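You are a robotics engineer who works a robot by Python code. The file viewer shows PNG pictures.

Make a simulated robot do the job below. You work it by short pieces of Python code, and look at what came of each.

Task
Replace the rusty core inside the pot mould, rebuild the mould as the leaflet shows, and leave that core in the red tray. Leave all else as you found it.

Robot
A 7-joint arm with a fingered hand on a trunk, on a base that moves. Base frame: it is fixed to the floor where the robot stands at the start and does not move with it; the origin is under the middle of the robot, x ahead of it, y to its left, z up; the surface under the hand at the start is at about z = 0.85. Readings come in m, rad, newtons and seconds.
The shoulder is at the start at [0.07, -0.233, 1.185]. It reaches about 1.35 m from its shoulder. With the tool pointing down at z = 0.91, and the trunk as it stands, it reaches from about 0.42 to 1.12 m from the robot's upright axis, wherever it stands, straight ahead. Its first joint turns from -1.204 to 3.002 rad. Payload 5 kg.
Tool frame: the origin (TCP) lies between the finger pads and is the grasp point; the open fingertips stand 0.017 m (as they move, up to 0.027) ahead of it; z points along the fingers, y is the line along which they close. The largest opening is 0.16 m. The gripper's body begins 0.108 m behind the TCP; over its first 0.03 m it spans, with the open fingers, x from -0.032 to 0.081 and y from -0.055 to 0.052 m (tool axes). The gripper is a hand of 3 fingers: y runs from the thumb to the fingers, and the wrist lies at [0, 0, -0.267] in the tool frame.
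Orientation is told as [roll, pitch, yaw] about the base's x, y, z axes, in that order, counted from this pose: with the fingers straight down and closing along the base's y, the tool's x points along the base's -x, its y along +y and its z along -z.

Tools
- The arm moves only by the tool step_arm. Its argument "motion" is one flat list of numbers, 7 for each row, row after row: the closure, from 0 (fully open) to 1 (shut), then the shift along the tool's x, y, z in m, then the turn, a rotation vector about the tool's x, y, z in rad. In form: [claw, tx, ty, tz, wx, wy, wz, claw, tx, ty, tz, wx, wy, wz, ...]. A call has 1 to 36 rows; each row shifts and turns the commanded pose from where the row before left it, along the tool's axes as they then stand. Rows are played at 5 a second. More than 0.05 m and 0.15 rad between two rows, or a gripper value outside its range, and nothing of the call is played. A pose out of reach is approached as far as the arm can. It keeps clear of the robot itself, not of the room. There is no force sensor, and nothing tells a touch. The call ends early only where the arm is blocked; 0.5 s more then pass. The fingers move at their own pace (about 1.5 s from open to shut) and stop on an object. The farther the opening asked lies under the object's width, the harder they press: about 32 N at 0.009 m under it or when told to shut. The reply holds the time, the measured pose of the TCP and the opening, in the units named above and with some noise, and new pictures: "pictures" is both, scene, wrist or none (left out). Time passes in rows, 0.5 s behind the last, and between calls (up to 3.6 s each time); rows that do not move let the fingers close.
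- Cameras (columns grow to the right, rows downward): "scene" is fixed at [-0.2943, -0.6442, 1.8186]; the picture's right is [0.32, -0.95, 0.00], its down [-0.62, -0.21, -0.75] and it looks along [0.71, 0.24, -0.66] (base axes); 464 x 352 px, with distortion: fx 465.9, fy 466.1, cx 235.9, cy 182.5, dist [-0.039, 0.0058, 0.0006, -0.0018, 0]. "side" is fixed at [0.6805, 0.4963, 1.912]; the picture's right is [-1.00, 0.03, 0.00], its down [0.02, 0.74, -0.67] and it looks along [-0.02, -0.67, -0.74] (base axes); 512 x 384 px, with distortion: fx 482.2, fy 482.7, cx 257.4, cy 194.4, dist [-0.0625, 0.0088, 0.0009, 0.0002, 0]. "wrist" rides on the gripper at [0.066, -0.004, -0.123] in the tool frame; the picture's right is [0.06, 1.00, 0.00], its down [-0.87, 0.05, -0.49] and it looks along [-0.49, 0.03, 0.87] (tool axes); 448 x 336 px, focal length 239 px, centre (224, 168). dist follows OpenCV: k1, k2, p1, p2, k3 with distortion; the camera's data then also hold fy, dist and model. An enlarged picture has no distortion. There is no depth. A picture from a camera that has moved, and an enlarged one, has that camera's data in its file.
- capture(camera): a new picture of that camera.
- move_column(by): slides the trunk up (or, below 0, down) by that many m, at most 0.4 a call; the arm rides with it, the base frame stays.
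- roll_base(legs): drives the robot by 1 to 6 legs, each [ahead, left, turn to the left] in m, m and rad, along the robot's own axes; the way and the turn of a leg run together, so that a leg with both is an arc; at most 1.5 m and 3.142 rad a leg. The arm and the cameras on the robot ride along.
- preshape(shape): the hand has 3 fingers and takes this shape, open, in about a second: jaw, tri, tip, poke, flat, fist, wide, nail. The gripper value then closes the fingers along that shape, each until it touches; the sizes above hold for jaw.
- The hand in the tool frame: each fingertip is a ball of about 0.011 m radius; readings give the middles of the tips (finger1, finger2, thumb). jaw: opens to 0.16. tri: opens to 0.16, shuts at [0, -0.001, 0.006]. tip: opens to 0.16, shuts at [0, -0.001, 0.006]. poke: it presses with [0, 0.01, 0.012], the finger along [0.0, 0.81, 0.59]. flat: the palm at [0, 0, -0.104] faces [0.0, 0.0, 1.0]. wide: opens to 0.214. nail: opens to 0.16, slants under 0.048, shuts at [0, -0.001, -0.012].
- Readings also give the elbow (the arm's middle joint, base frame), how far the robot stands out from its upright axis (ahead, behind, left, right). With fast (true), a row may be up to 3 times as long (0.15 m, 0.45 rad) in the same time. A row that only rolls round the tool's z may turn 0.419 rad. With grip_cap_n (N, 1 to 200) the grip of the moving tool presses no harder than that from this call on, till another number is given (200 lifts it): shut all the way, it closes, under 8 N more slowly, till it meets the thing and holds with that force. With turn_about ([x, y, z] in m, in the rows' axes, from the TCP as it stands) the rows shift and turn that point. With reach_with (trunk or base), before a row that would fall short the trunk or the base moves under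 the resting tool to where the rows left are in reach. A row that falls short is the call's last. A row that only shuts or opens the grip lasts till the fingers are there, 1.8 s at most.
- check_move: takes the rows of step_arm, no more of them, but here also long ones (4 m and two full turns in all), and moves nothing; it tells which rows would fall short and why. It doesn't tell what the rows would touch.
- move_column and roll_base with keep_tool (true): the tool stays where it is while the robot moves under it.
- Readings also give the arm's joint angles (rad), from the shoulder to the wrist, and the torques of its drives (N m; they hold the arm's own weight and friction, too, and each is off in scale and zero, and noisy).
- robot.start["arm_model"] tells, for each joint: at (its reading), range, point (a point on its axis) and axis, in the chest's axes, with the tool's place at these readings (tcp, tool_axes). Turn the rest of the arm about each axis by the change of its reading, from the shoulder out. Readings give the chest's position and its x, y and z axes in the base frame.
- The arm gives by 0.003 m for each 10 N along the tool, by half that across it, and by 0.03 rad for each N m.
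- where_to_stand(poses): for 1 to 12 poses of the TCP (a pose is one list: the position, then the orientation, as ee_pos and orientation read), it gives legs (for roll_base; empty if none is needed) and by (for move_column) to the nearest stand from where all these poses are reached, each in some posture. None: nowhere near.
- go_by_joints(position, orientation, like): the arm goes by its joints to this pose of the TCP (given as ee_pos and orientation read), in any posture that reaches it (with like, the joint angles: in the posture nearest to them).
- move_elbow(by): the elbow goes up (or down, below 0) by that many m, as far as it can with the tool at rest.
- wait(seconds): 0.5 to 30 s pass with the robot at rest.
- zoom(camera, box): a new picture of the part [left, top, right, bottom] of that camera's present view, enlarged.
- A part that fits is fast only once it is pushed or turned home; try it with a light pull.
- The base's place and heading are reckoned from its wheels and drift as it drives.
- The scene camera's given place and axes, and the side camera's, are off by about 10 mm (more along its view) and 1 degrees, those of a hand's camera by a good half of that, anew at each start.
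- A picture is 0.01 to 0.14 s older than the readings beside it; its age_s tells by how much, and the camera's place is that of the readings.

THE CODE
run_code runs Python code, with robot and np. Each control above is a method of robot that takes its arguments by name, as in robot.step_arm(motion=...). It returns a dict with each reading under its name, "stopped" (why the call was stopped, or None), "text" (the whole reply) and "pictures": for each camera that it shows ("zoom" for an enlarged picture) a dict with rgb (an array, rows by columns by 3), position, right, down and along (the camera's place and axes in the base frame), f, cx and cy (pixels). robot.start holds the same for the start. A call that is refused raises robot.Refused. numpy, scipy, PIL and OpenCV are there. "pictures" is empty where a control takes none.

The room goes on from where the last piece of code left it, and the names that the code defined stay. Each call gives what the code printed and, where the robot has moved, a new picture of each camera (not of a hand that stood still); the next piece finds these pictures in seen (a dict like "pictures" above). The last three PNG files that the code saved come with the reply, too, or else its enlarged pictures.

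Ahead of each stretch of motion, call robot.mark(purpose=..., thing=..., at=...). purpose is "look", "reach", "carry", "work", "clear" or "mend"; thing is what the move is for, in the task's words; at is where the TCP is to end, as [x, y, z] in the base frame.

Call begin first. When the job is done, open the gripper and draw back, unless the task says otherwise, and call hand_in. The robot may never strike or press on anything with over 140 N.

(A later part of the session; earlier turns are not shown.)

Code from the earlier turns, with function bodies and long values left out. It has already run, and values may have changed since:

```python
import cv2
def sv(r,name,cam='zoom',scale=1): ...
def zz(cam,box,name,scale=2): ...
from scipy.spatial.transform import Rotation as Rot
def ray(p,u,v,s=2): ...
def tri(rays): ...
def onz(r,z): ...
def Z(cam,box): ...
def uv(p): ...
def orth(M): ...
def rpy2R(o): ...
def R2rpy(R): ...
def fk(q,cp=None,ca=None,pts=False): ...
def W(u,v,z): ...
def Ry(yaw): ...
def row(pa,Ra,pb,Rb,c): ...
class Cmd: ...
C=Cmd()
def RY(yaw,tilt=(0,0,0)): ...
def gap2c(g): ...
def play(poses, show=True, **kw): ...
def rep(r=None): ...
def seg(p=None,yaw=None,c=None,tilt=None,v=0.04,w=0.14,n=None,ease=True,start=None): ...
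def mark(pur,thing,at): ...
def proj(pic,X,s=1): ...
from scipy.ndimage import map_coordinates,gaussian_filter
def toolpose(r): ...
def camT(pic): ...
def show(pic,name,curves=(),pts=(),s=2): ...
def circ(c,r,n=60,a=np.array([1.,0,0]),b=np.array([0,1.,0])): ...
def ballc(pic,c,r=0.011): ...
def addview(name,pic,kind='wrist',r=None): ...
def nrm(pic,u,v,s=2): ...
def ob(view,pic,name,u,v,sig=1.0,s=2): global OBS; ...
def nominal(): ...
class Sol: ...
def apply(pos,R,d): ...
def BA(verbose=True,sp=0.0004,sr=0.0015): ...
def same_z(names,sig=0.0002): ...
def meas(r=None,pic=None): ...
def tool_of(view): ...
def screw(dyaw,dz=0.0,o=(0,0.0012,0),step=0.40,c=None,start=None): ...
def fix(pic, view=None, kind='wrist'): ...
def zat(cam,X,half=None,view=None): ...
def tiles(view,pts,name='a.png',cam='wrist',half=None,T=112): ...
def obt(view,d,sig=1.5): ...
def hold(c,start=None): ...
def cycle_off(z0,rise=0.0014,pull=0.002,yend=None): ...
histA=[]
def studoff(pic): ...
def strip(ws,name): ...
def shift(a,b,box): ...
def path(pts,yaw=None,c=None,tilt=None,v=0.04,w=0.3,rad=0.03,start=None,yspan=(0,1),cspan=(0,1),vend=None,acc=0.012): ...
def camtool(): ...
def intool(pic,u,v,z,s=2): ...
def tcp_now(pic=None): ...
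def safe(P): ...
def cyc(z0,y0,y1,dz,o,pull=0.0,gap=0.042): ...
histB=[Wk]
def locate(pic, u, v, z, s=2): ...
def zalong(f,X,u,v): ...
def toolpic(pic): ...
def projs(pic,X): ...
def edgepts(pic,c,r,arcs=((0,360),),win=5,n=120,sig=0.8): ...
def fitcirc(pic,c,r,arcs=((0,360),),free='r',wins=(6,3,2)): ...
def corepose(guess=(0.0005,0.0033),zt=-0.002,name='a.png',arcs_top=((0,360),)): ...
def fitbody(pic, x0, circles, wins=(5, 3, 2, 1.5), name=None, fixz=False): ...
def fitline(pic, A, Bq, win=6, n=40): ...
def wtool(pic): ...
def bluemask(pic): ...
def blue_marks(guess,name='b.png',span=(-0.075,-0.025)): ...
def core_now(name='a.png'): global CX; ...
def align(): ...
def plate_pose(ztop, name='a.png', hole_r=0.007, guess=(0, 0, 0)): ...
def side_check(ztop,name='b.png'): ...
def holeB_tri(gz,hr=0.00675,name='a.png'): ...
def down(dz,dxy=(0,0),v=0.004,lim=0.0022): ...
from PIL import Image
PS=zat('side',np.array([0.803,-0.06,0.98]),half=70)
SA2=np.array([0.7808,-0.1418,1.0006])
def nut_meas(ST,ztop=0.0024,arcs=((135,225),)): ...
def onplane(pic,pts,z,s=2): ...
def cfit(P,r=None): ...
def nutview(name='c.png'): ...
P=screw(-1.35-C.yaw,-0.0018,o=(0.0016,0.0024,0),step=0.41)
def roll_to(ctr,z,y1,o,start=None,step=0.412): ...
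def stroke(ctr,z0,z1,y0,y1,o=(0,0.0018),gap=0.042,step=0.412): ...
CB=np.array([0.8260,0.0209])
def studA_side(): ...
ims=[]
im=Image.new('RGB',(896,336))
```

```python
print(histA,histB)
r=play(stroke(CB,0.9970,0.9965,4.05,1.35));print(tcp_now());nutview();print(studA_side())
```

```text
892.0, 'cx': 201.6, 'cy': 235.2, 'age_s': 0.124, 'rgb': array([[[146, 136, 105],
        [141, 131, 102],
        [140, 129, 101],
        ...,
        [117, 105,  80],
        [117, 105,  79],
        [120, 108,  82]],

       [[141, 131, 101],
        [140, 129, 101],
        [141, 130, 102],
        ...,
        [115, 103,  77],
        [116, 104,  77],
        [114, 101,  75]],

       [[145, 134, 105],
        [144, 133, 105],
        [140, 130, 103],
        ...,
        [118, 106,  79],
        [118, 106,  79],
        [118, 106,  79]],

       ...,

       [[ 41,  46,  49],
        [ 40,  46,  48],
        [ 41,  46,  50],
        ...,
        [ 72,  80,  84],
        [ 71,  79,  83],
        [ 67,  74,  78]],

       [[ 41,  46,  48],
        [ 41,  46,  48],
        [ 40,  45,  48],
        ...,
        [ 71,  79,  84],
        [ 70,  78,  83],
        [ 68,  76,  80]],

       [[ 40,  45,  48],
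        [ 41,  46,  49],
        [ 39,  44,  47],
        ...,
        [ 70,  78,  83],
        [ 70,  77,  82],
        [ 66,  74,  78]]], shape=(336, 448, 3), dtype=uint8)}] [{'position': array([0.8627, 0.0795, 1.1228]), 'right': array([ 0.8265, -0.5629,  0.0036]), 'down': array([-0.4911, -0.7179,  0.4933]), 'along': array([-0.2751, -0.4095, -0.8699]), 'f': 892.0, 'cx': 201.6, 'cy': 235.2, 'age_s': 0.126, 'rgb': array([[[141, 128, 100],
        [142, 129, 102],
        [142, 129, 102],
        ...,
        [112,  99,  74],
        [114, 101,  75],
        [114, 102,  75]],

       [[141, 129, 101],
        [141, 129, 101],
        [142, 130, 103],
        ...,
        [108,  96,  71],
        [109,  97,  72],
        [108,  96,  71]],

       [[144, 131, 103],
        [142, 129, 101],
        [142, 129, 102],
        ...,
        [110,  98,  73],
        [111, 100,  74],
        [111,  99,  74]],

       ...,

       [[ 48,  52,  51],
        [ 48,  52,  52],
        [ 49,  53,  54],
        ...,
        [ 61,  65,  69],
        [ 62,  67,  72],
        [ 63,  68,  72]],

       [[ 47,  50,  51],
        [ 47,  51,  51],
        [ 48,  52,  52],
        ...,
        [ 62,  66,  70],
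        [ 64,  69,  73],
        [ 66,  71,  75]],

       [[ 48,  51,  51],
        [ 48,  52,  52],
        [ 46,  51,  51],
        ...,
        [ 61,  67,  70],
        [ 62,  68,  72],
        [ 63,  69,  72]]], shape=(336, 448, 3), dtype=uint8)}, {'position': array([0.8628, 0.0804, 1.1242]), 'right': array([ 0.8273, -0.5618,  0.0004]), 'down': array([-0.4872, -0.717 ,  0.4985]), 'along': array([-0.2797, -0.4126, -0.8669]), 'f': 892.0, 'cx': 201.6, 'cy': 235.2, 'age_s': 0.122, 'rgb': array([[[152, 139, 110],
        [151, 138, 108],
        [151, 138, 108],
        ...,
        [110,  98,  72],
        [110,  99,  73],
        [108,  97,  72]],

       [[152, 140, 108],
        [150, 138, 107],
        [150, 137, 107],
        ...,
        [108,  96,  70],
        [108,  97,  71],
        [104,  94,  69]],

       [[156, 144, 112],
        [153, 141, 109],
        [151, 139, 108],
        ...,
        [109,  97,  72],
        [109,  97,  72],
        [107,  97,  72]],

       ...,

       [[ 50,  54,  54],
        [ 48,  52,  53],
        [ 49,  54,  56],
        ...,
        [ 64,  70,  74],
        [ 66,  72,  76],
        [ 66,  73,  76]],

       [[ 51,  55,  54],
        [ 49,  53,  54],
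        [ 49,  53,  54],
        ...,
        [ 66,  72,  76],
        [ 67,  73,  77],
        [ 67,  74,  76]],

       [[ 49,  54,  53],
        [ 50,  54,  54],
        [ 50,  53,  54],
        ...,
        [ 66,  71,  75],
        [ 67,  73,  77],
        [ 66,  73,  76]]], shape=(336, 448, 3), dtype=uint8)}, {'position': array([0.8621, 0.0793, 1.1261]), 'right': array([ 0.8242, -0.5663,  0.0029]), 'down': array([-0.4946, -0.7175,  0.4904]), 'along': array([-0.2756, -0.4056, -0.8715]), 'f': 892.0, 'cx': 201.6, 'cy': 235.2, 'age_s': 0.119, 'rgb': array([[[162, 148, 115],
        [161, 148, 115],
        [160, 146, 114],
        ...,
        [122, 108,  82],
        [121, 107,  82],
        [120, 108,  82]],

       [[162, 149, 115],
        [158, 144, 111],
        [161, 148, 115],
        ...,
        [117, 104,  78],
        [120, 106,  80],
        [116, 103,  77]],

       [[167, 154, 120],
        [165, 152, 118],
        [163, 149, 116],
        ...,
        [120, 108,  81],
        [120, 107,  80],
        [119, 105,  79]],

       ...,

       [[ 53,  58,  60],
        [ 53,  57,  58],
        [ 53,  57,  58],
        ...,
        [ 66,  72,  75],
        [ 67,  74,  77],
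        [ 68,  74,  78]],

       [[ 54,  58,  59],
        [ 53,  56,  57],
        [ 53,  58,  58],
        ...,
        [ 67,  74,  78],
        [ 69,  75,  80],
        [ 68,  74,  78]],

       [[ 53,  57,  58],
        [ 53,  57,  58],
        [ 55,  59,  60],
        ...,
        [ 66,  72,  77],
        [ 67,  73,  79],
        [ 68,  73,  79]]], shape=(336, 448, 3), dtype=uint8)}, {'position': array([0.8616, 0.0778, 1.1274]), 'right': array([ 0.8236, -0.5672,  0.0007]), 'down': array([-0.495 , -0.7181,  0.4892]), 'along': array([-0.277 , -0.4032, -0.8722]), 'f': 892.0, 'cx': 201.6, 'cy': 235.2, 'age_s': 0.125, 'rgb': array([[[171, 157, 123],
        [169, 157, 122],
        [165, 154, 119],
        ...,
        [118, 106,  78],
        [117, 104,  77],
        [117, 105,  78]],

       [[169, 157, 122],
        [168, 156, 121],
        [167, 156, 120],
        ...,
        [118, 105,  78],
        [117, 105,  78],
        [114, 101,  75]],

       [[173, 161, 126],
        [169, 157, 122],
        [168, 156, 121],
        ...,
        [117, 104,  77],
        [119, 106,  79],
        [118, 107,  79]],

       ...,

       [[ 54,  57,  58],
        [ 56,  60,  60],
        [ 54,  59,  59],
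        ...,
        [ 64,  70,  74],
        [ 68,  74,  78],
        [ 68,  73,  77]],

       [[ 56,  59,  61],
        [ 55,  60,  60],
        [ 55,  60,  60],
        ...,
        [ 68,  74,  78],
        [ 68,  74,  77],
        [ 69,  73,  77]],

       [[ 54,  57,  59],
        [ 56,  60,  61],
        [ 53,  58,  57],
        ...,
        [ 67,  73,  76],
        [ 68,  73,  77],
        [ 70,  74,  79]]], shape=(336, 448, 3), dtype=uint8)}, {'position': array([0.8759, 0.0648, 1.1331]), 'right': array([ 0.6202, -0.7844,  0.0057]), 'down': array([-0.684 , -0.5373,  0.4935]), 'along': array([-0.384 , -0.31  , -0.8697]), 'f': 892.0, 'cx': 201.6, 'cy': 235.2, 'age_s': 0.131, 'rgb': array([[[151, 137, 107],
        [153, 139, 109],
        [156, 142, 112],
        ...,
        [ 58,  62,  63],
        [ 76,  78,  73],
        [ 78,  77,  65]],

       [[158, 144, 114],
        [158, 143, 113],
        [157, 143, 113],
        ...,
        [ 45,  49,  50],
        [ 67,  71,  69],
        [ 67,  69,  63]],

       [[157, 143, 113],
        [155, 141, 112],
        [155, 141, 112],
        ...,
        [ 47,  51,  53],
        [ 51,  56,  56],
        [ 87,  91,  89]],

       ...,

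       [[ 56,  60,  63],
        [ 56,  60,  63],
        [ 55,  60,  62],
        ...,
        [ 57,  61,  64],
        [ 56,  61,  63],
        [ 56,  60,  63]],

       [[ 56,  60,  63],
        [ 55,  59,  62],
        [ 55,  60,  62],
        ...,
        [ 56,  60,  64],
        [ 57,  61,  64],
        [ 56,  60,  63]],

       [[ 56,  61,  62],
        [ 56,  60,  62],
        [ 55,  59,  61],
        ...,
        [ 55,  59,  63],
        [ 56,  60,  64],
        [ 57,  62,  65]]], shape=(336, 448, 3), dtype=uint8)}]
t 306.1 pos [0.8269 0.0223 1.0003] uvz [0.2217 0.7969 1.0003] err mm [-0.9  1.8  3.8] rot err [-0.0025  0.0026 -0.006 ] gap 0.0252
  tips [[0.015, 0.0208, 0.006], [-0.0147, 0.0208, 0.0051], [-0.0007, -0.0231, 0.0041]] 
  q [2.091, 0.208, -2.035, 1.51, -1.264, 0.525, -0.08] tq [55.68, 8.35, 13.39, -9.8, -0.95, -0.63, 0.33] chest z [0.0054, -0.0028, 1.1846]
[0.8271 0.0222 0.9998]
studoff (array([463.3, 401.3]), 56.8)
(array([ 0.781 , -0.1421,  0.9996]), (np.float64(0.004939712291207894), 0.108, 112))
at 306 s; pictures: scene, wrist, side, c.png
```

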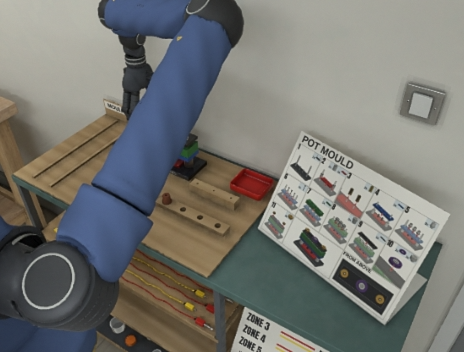

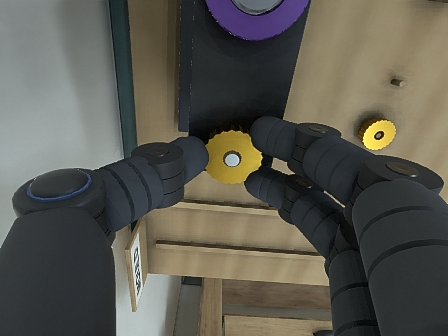

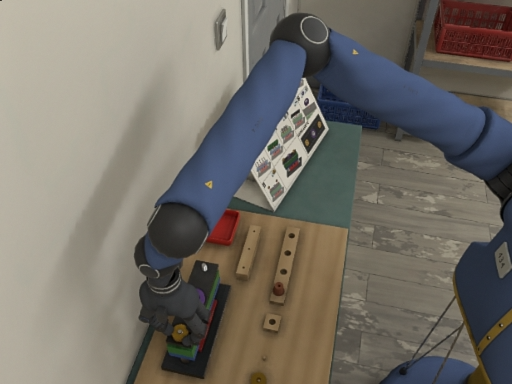

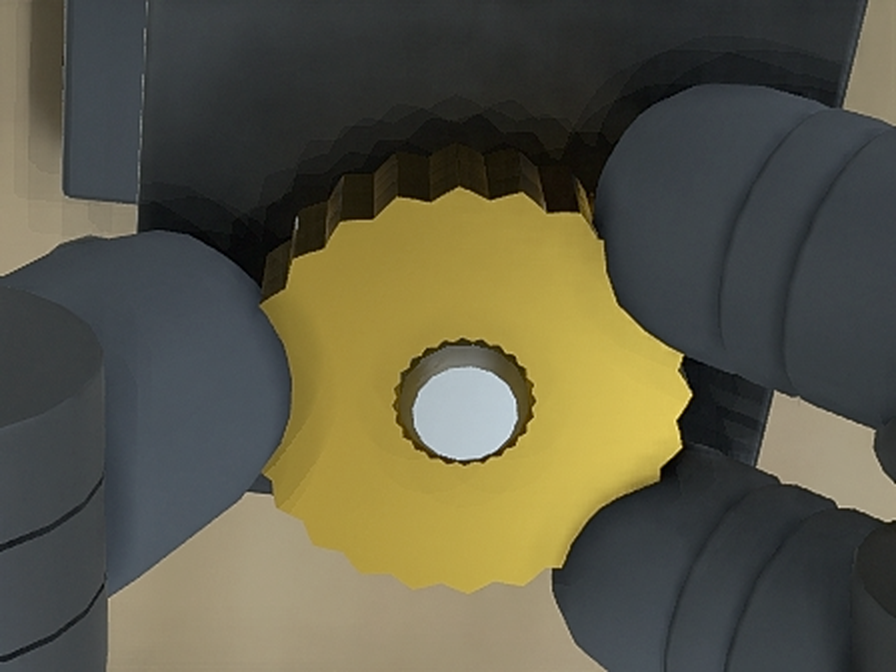

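```python
def teeth():
    w=Z('wrist',[170,105,290,195]);pw=toolpic(w);im=pw['rgb'].astype(float)
    try: s=studoff(w)
    except Exception as e: s=None
    g=intool(w,s[0][0],s[0][1],0.0015) if s is not None else np.array([0,0.002,0.0015])
    yel=gaussian_filter(im[...,0]-im[...,2],0.7)
    a=np.radians(np.arange(150,210,0.5));e=np.stack([np.cos(a),np.sin(a),0*a],1)
    rs=np.arange(0.0150,0.0182,0.0001)
    prof=np.array([map_coordinates(yel,projs(pw,g+r_*e)[:,::-1].T,order=1) for r_ in rs])
    rad=((prof-prof[-1])/(prof[0]-prof[-1]+1e-6)).clip(0,1).sum(0);rad-=np.polyval(np.polyfit(a,rad,1),a)
    zc=(rad*np.exp(24j*a)).mean()
    return round(float(np.angle(zc)/24),4),round(float(abs(zc)),2),(s[1] if s is not None else None),w
def state():
    R=rpy2R(C.r['orientation']);ye=Rot.from_matrix(R@C.R.T).as_rotvec()[2];t=teeth()
    a=OTHER()
    print('yaw',round(C.yaw,2),'yawerr',round(ye,4),'tq7',C.r['joint torques'][-1],'teeth',t[:3],'other',a,'gap',C.r['finger_gap'],C.r['fingertips'])
    return t[0],ye,a
OTHER=lambda:studA_side()[0][:2]
s0=state()
for k in range(7):
    play(roll_to(CB,0.9965,C.yaw-0.18,(0,0.0018)),show=False,grip_cap_n=15)
    s1=state();d=(s1[0]-s0[0]+np.pi/24)%(np.pi/12)-np.pi/24
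    print('  slip',round(d,3))
    if not(abs(d)<0.03 and np.linalg.norm(s1[2]-s0[2])<0.0006 and s1[1]<0.012): break
    s0=s1
nutview();
```

```text
yaw 1.35 yawerr -0.006 tq7 0.33 teeth (-0.1033, 1.78, 56.8) other [ 0.781  -0.1421] gap 0.0252 [[0.015, 0.0208, 0.006], [-0.0147, 0.0208, 0.0051], [-0.0007, -0.0231, 0.0041]]
yaw 1.17 yawerr -0.001 tq7 0.27 teeth (-0.1024, 1.84, 56.7) other [ 0.781  -0.1421] gap 0.0254 [[0.015, 0.0208, 0.006], [-0.0151, 0.0217, 0.0062], [-0.0007, -0.0231, 0.0041]]
  slip 0.001
yaw 0.99 yawerr -0.007 tq7 0.21 teeth (-0.1041, 1.86, 56.9) other [ 0.781  -0.1421] gap 0.0255 [[0.0151, 0.0225, 0.0057], [-0.0151, 0.0217, 0.0062], [-0.0007, -0.0231, 0.0041]]
  slip -0.002
yaw 0.81 yawerr -0.002 tq7 0.3 teeth (-0.1012, 1.86, 56.9) other [ 0.7803 -0.1417] gap 0.0255 [[0.0151, 0.0225, 0.0057], [-0.0151, 0.0217, 0.0062], [-0.0001, -0.024, 0.004]]
  slip 0.003
studoff (array([466.4, 397. ]), 56.9)
at 308 s; pictures: scene, wrist, side, c.png
```

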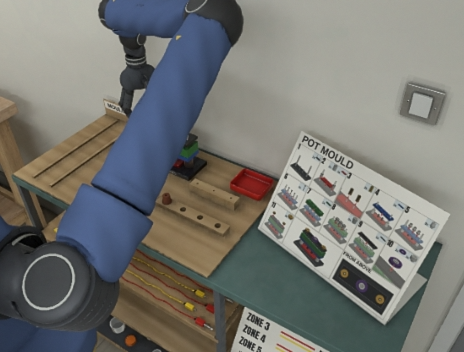

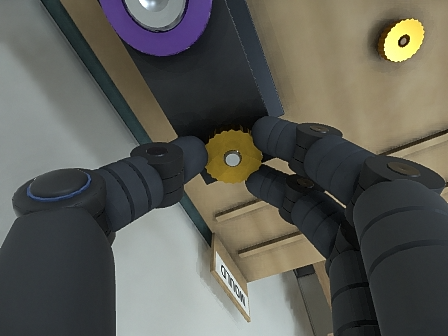

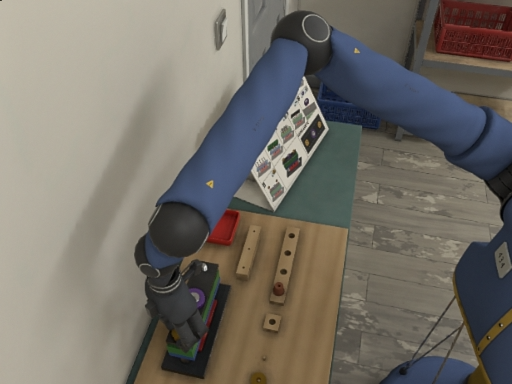

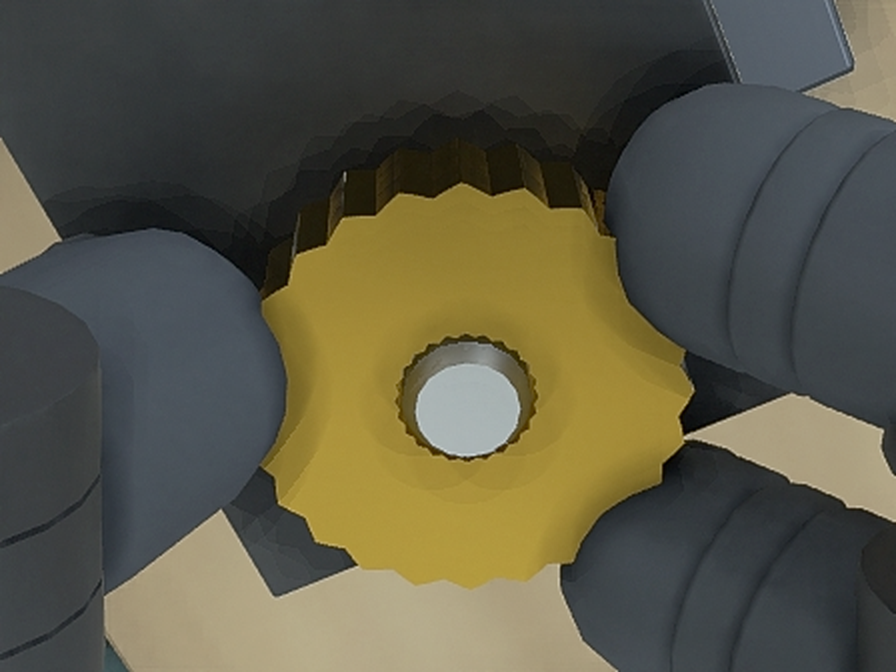

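```python
ps=zat('side',np.array([0.803,-0.06,0.98]),half=70)
Image.fromarray(ps['rgb']).resize((1024,768),Image.LANCZOS).save('b.png')
def sidecorner(box):
    return Z('side',box)
A0=PS['rgb'].astype(np.float32).mean(2);A1=ps['rgb'].astype(np.float32).mean(2)
print(PS['cx'],ps['cx'],PS['cy'],ps['cy'])
def tmatch(A0,A1,x,y,h=14,s=10):
    T=A0[y-h:y+h,x-h:x+h];I_=A1[y-h-s:y+h+s,x-h-s:x+h+s];m=cv2.matchTemplate(I_,T,cv2.TM_CCOEFF_NORMED);j,i=np.unravel_index(m.argmax(),m.shape)
    def sub(a,b,c): return 0.5*(a-c)/(a-2*b+c)
    dx=i-s+(sub(*m[j,i-1:i+2]) if 0<i<2*s else 0);dy=j-s+(sub(*m[j-1:j+2,i]) if 0<j<2*s else 0);return np.round([dx,dy,m.max()],2)
print('base corner',tmatch(A0,A1,394,134),'block',tmatch(A0,A1,416,88),'plate corner',tmatch(A0,A1,351,54))
```

```text
490.9 490.9 -197.5 -197.5
base corner [0.02 0.02 0.97] block [0.02 0.   0.98] plate corner [-0.11  0.03  1.  ]
at 308 s; pictures: b.png
```

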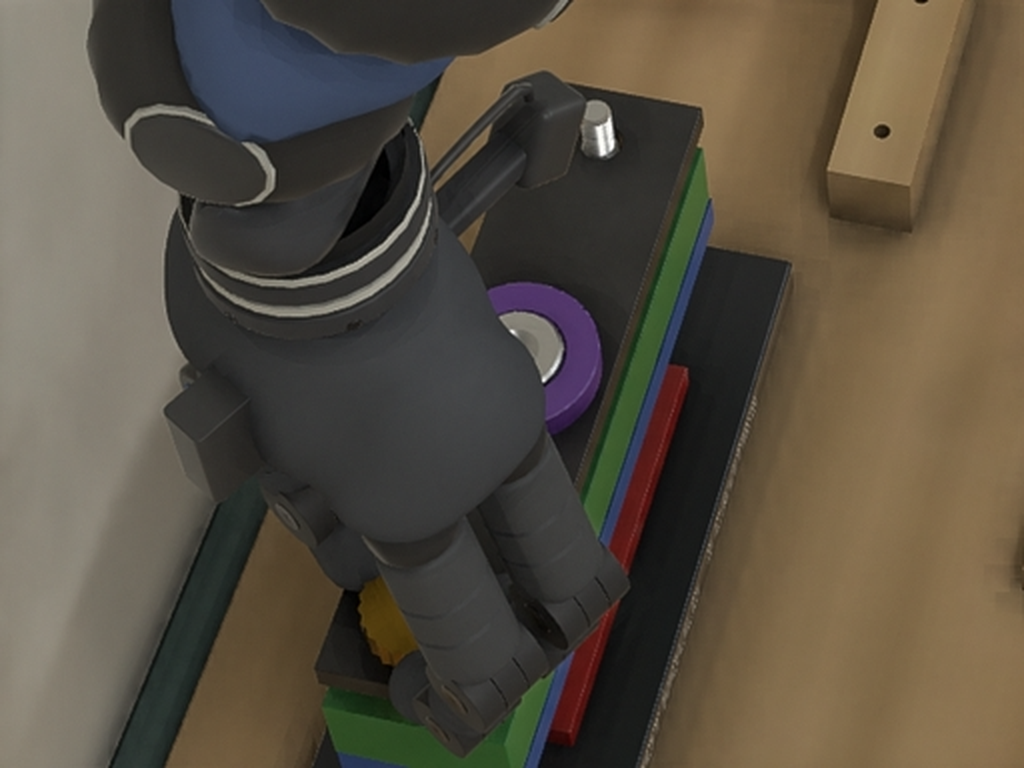

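```python
def corner(x=394,y=134):
    A1=zat('side',np.array([0.803,-0.06,0.98]),half=70)['rgb'].astype(np.float32).mean(2);m=tmatch(A0,A1,x,y,s=30);return np.round(m[:2]/1.55,2)/1000 if m[2]>0.8 else np.array([np.nan,np.nan])
OTHER=corner
s0=state()
for k in range(7):
    play(roll_to(CB,0.9965,C.yaw-0.18,(0,0.0018)),show=False)
    s1=state();d=(s1[0]-s0[0]+np.pi/24)%(np.pi/12)-np.pi/24
    print('  slip',round(d,3))
    if not(abs(d)<0.03 and np.linalg.norm(s1[2]-s0[2])<0.0006 and s1[1]<0.012): break
    s0=s1
nutview();
```

```text
yaw 0.81 yawerr -0.002 tq7 0.3 teeth (-0.1011, 1.87, 57.0) other [0. 0.] gap 0.0255 [[0.0151, 0.0225, 0.0057], [-0.0151, 0.0217, 0.0062], [-0.0001, -0.024, 0.004]]
yaw 0.63 yawerr 0.004 tq7 -0.08 teeth (-0.1051, 1.98, 56.6) other [0. 0.] gap 0.0249 [[0.0151, 0.0225, 0.0057], [-0.0151, 0.0217, 0.0062], [-0.0001, -0.024, 0.004]]
  slip -0.004
yaw 0.45 yawerr -0.002 tq7 0.23 teeth (-0.1061, 1.89, 57.2) other [0. 0.] gap 0.0244 [[0.0151, 0.0225, 0.0057], [-0.0151, 0.0217, 0.0062], [-0.0001, -0.024, 0.004]]
  slip -0.001
yaw 0.27 yawerr -0.002 tq7 0.26 teeth (-0.1033, 1.89, 57.5) other [0. 0.] gap 0.0244 [[0.0151, 0.0225, 0.0057], [-0.0149, 0.0207, 0.007], [-0.0001, -0.024, 0.004]]
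  slip 0.003
yaw 0.09 yawerr 0.001 tq7 0.21 teeth (-0.1056, 1.98, 57.3) other [0.     0.0001] gap 0.0246 [[0.0151, 0.0225, 0.0057], [-0.0149, 0.0207, 0.007], [-0.0001, -0.024, 0.004]]
  slip -0.002
yaw -0.09 yawerr -0.003 tq7 0.14 teeth (-0.1044, 1.81, 57.9) other [0.     0.0002] gap 0.0246 [[0.0151, 0.0225, 0.0057], [-0.0149, 0.0207, 0.007], [-0.0001, -0.024, 0.004]]
  slip 0.001
yaw -0.27 yawerr 0.001 tq7 0.02 teeth (-0.1061, 1.73, 57.8) other [-0.      0.0003] gap 0.0243 [[0.0146, 0.0211, 0.0059], [-0.0149, 0.0207, 0.007], [-0.0001, -0.024, 0.004]]
  slip -0.002
yaw -0.45 yawerr 0.002 tq7 0.21 teeth (-0.1107, 1.82, 58.3) other [0.     0.0003] gap 0.0244 [[0.0146, 0.0211, 0.0059], [-0.0149, 0.0207, 0.007], [-0.0001, -0.024, 0.004]]
  slip -0.005
studoff (array([459.2, 391.1]), 58.3)
at 312 s; pictures: scene, wrist, side, c.png
```

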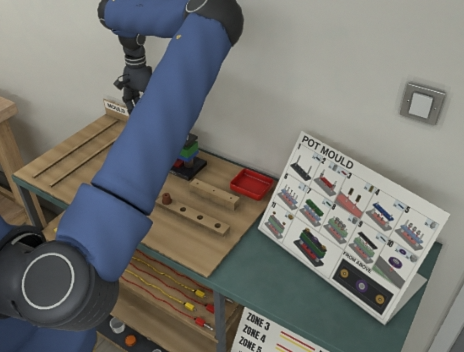

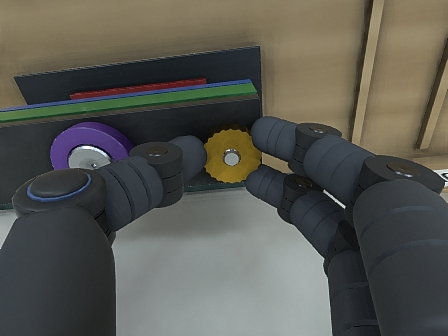

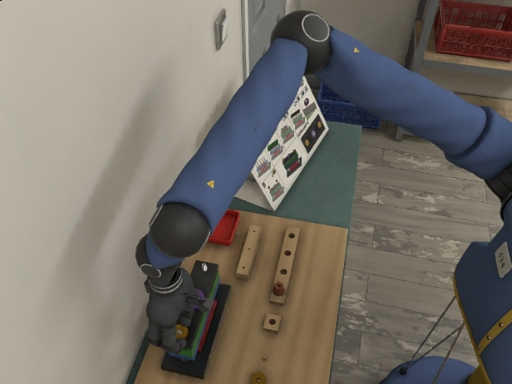

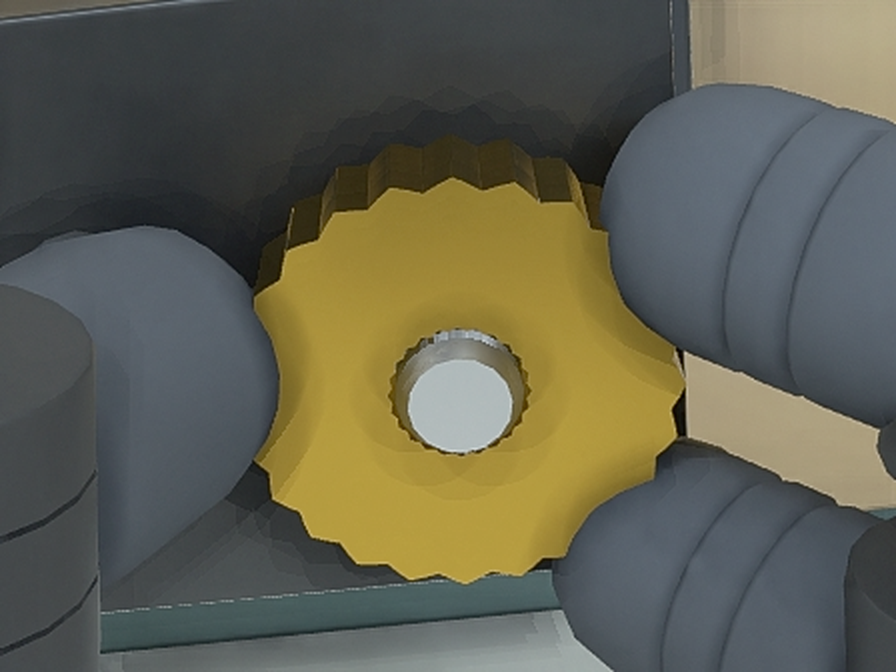

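```python
ims=[]
for n in ['W3','W4','W5','W6','W7','W13','W14','W15','W16']:
    p=globals()[n]
    try:
        print(n,p['f'],p['cx'],p['cy'],np.round(p['position'],4),np.round(p['right'],2),end=' ')
        print(studoff(p) if abs(p['f']-892)<1 else '')
        ims.append((n,p))
    except Exception as e: print(n,repr(e)[:80])
im=Image.new('RGB',(448*3,336*3))
for k,(n,p) in enumerate(ims[:9]): im.paste(Image.fromarray(p['rgb']).resize((448,336)),(448*(k%3),336*(k//3)))
im.save('a.png')
print([studoff(p) for p in histB])
```

```text
W3 892.0 201.6 235.2 [ 0.781  -0.0757  1.1229] [ 1.   -0.01  0.  ] (array([452.1, 390. ]), 58.0)
W4 892.0 201.6 235.2 [ 0.7177 -0.1639  1.1233] [-0.31  0.95 -0.  ] (array([465.8, 395.9]), 55.8)
W5 892.0 201.6 235.2 [ 0.7863 -0.2076  1.1241] [-1.   -0.05  0.  ] (array([460.2, 395.5]), 54.4)
W6 892.0 201.6 235.2 [ 0.8178 -0.0863  1.1247] [ 0.83 -0.56  0.  ] (array([455.7, 387.9]), 50.0)
W7 892.0 201.6 235.2 [ 0.8151 -0.0832  1.1272] [ 0.86 -0.52 -0.  ] (array([456.9, 386.1]), 41.5)
W13 892.0 201.6 235.2 [0.6561 0.0166 1.0034] [-0.98  0.19  0.  ] (array([462.9032, 376.5018]), None)
W14 892.0 201.6 235.2 [0.8066 0.084  1.146 ] [ 0.96  0.28 -0.  ] (array([446.5, 255.1]), 50.2)
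W15 892.0 201.6 235.2 [0.8063 0.0874 1.1236] [ 0.96  0.28 -0.  ] (array([443.3, 414.1]), 57.4)
W16 892.0 201.6 235.2 [ 0.7627 -0.0012  1.1221] [-0.31  0.95  0.  ] (array([454.4, 421.1]), 55.4)
[(array([454.8, 420.6]), 49.4), (array([462.4, 411.5]), 42.0), (array([460.6, 413.9]), 33.5), (array([465. , 397.4]), 25.7), (array([470.4419, 380.7834]), None)]
at 312 s; pictures: a.png
```

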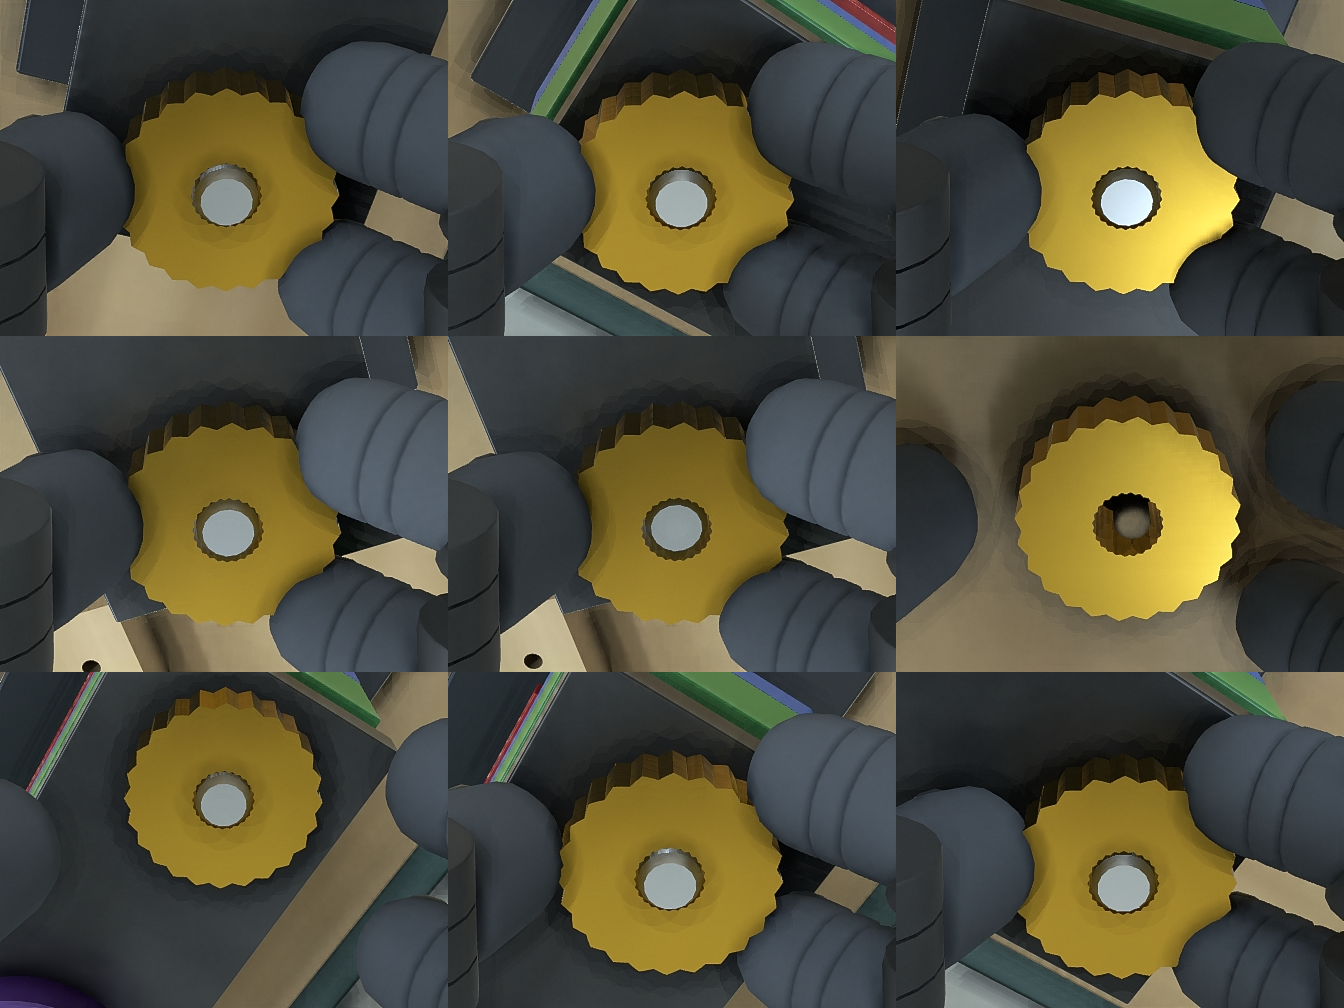

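```python
s0=state()
for k in range(6):
    play(roll_to(CB,0.9965,C.yaw-0.18,(0,0.0018)),show=False)
    s1=state();d=(s1[0]-s0[0]+np.pi/24)%(np.pi/12)-np.pi/24
    print('  slip',round(d,3))
    if not(abs(d)<0.03 and np.linalg.norm(s1[2]-s0[2])<0.0006 and s1[1]<0.012): break
    s0=s1
nutview();rep()
```

```text
yaw -0.45 yawerr 0.002 tq7 0.21 teeth (-0.1107, 1.83, 58.2) other [0.     0.0003] gap 0.0244 [[0.0146, 0.0211, 0.0059], [-0.0149, 0.0207, 0.007], [-0.0001, -0.024, 0.004]]
yaw -0.63 yawerr 0.001 tq7 0.11 teeth (-0.1129, 1.81, 58.3) other [0.     0.0003] gap 0.0244 [[0.0146, 0.0211, 0.0059], [-0.0149, 0.0207, 0.007], [-0.0001, -0.024, 0.004]]
  slip -0.002
yaw -0.81 yawerr 0.002 tq7 0.29 teeth (-0.1186, 1.9, 58.6) other [0.     0.0003] gap 0.0244 [[0.0146, 0.0211, 0.0059], [-0.0149, 0.0207, 0.007], [-0.0001, -0.024, 0.004]]
  slip -0.006
yaw -0.99 yawerr -0.0 tq7 0.14 teeth (-0.1245, 1.94, 59.1) other [0.     0.0003] gap 0.0243 [[0.0146, 0.0211, 0.0059], [-0.0149, 0.0207, 0.007], [-0.0001, -0.024, 0.004]]
  slip -0.006
yaw -1.17 yawerr 0.005 tq7 0.1 teeth (-0.1272, 1.92, 58.8) other [0.     0.0003] gap 0.0243 [[0.0146, 0.0211, 0.0059], [-0.0149, 0.0207, 0.007], [-0.0001, -0.024, 0.004]]
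  slip -0.003
yaw -1.35 yawerr -0.0 tq7 0.1 teeth (0.1304, 1.94, 59.9) other [0.     0.0003] gap 0.0243 [[0.0146, 0.0211, 0.0059], [-0.0149, 0.0207, 0.007], [-0.0001, -0.024, 0.004]]
  slip -0.004
yaw -1.53 yawerr -0.003 tq7 0.19 teeth (0.1259, 1.92, 59.5) other [0.     0.0003] gap 0.0243 [[0.0146, 0.0211, 0.0059], [-0.0149, 0.0207, 0.007], [-0.0001, -0.024, 0.004]]
  slip -0.004
studoff (array([458. , 387.4]), 59.5)
t 315.5 pos [0.8243 0.0197 0.9992] uvz [0.2185 0.795  0.9992] err mm [ 0.1 -1.1  2.7] rot err [ 0.002   0.0001 -0.003 ] gap 0.0243
  tips [[0.0146, 0.0211, 0.0059], [-0.0149, 0.0207, 0.007], [-0.0001, -0.024, 0.004]] 
  q [2.082, 0.22, -2.014, 1.522, -1.274, 0.508, 2.798] tq [54.85, 7.09, 14.42, -7.87, -0.98, -0.11, 0.19] chest z [0.0047, -0.0025, 1.1847]
at 316 s; pictures: scene, wrist, side, c.png
```

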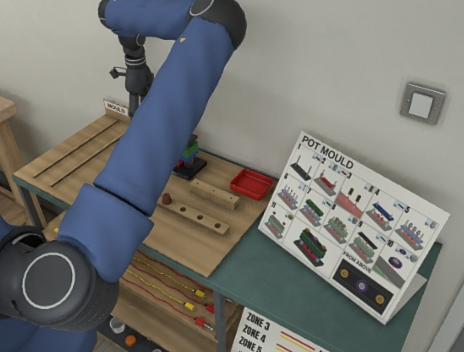

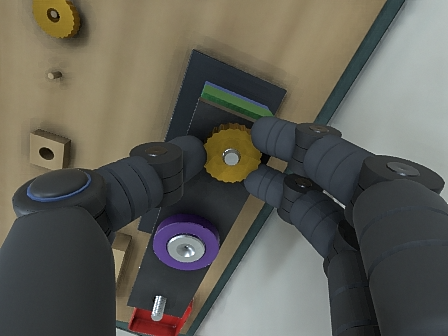

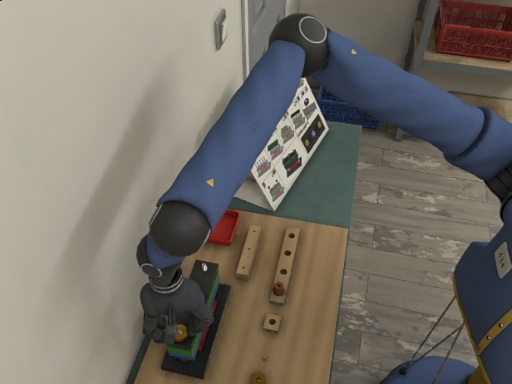

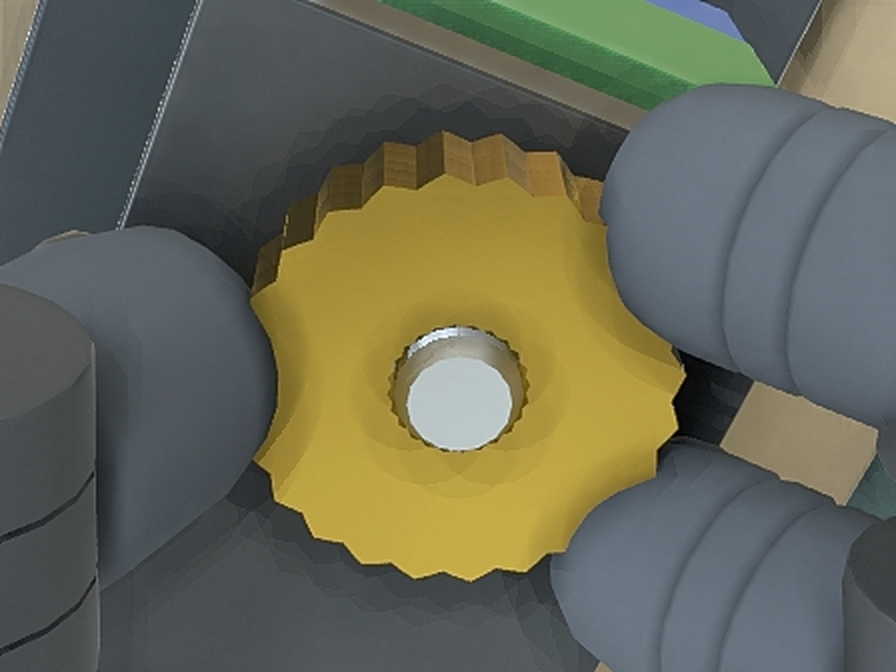

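```python
ps=zat('side',np.array([0.803,-0.06,0.98]),half=70);A1=ps['rgb'].astype(np.float32).mean(2)
Image.fromarray(ps['rgb']).resize((1024,768),Image.LANCZOS).save('b.png')
print('base corner',tmatch(A0,A1,394,134),'block',tmatch(A0,A1,416,88),'plate corner A',tmatch(A0,A1,351,54,h=8),'A left',tmatch(A0,A1,270,40,h=8),'studA',tmatch(A0,A1,298,58,h=8),'green A',tmatch(A0,A1,352,78,h=6),'B right',tmatch(A0,A1,252,352,h=8),'B left',tmatch(A0,A1,160,336,h=8))
p=zat('scene',np.array([0.785,-0.13,0.96]),half=30);Image.fromarray(p['rgb']).resize((928,704),Image.LANCZOS).save('c.png')
w=Z('wrist',[110,255,215,334]);Image.fromarray(w['rgb']).resize((896,672),Image.LANCZOS).save('a.png')
```

```text
base corner [0.03 0.44 0.97] block [-0.   -0.01  0.98] plate corner A [-0.25 -0.92  0.99] A left [-0.18 -1.6   0.98] studA [-0.23  0.12  0.96] green A [-0.29  0.33  0.97] B right [-1.92  1.59  0.57] B left [ 1.61 10.    0.57]
at 316 s; pictures: b.png, c.png, a.png
```

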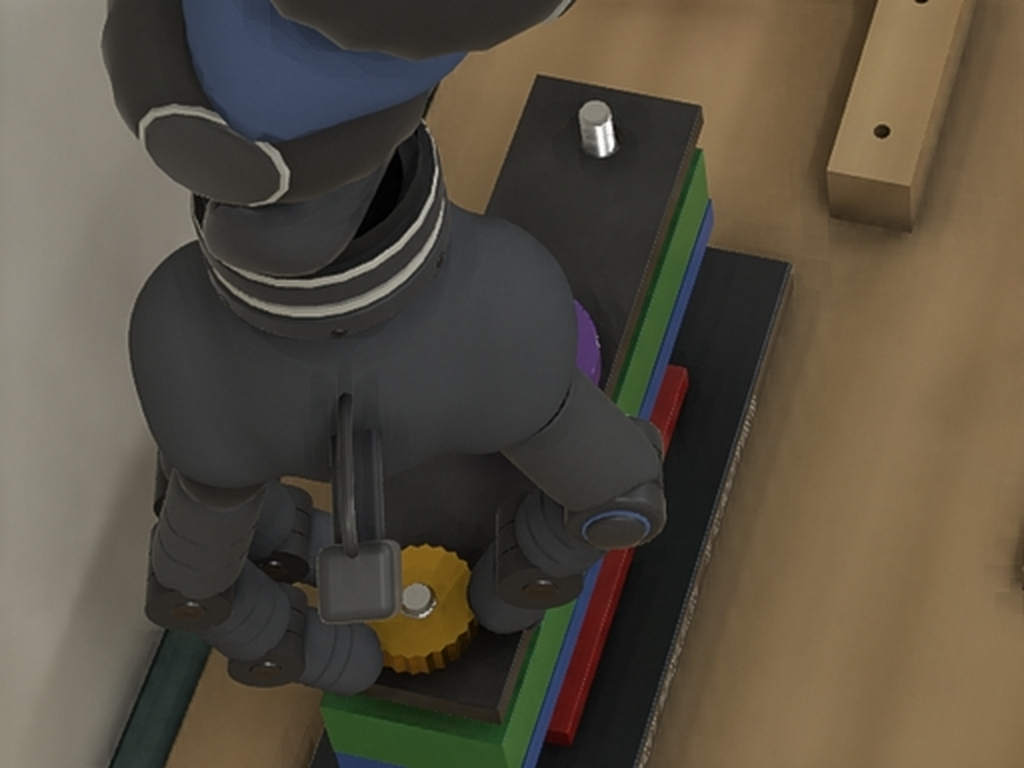

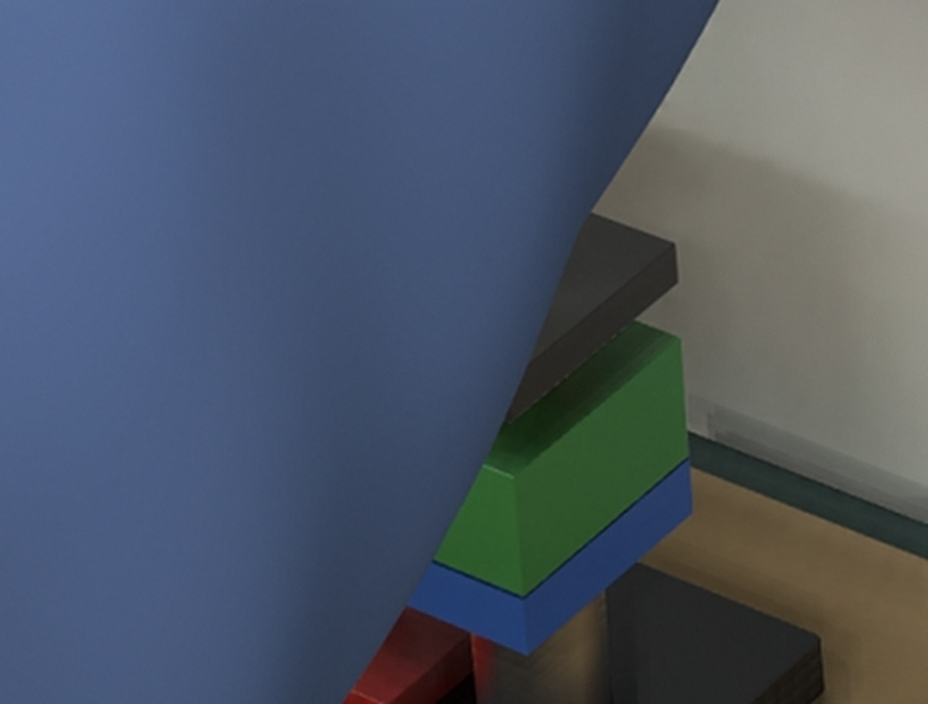

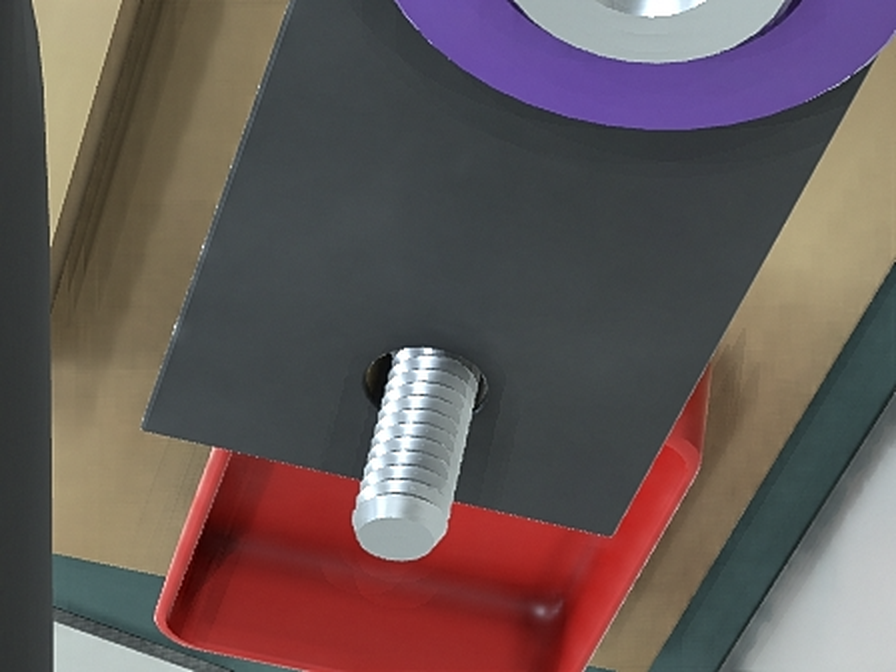

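```python
def plateA():
    A1=zat('side',np.array([0.803,-0.06,0.98]),half=70)['rgb'].astype(np.float32).mean(2)
    print('base',tmatch(A0,A1,394,134),'plate A right',tmatch(A0,A1,351,54,h=8),'A left',tmatch(A0,A1,270,40,h=8),'green A',tmatch(A0,A1,352,78,h=6))
mark('mend','knurled nut',[0.8245,0.0205,0.9995])
play(roll_to(CB,0.9966,C.yaw+0.85,(0,0.0018),step=0.3),show=False)
state();plateA()
```

```text
yaw -0.68 yawerr -0.002 tq7 0.24 teeth (-0.0783, 1.88, 59.0) other [0.     0.0001] gap 0.0243 [[0.016, 0.0219, 0.006], [-0.0149, 0.0207, 0.007], [-0.0001, -0.024, 0.004]]
base [0.04 0.2  0.97] plate A right [-0.85 -0.08  0.99] A left [-0.66 -0.44  0.96] green A [-0.15  0.26  0.97]
at 317 s; pictures: scene, wrist, side, 829_zoom.png, 831_zoom.png, 833_zoom.png
```

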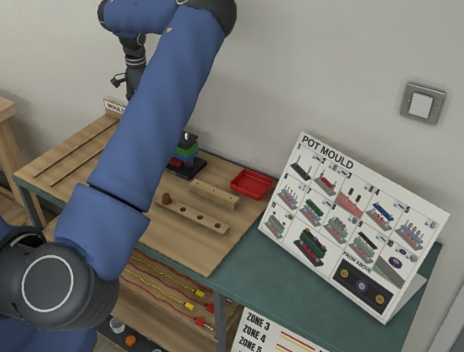

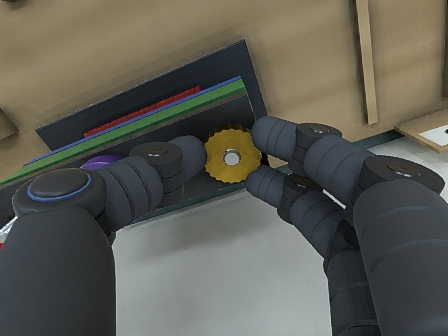

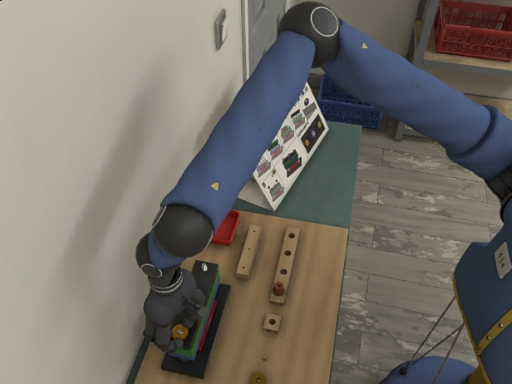

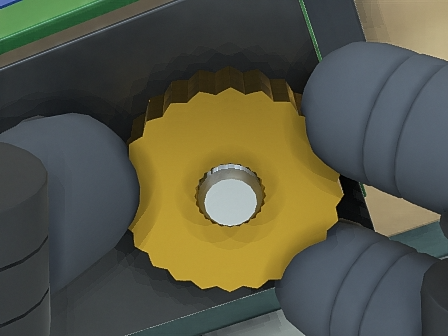

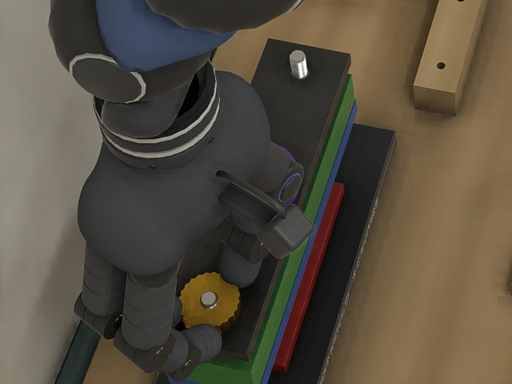

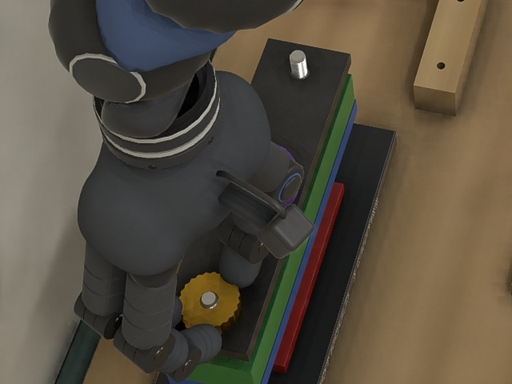

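```python
mark('clear','knurled nut',[0.8245,0.0205,1.04])
play(hold(gap2c(0.046)),show=False,grip_cap_n=200)
mark('reach','knurled nut',[0.6677,0.0794,0.878])
p0=C.p.copy()
P=path([[p0[0],p0[1],1.022]],v=0.015,acc=0.008,vend=4)
P+=path([[p0[0]-0.01,p0[1]+0.004,1.04],[0.73,0.057,1.035],[0.6688,0.0783,0.97],[0.6688,0.0783,0.897]],yaw=1.5,c=gap2c(0.05),v=0.04,w=0.145,rad=0.04,acc=0.012,start=P[-1],yspan=(0,0.97))
P=safe(P);print(len(P));play(P)
pt=tcp_now();print(pt)
pw=toolpic(Z('wrist',[170,95,290,185]))
fc=fitcirc(pw,[0,0.002,pt[2]-0.876],0.0054,wins=(14,5,2));print(fc)
show(pw,'a.png',[circ(fc[0],fc[1]),circ(fc[0],0.017)])
ps=zat('side',np.array([0.803,-0.06,0.98]),half=70);Image.fromarray(ps['rgb']).resize((1024,768),Image.LANCZOS).save('b.png');plateA();print(studA_side())
```

```text
24
t 323.0 pos [0.6676 0.0784 0.9013] uvz [0.2376 0.6288 0.9013] err mm [-1.2  0.1  4.3] rot err [-0.0007  0.0041  0.001 ] gap 0.0498
  tips [[0.0155, 0.0351, 0.0067], [-0.015, 0.0356, 0.006], [0.0003, -0.0375, 0.0051]] 
  q [2.225, 0.096, -2.244, 1.918, -0.812, 0.429, 0.264] tq [48.15, 9.89, 12.73, -7.4, 0.12, 0.02, 0.21] chest z [0.0046, -0.0016, 1.1837]
[0.6686 0.0785 0.9013]
(array([-0.0006,  0.0026,  0.0253]), np.float64(0.005314665117986041), 0.054, 120)
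base [-0.01  0.08  0.99] plate A right [-1.17 -2.08  0.98] A left [-1.01 -2.46  0.98] green A [-0.09  0.44  0.94]
(array([ 0.781 , -0.1421,  0.9996]), (np.float64(0.004931591604191596), 0.108, 111))
at 323 s; pictures: scene, wrist, side, a.png, b.png
```

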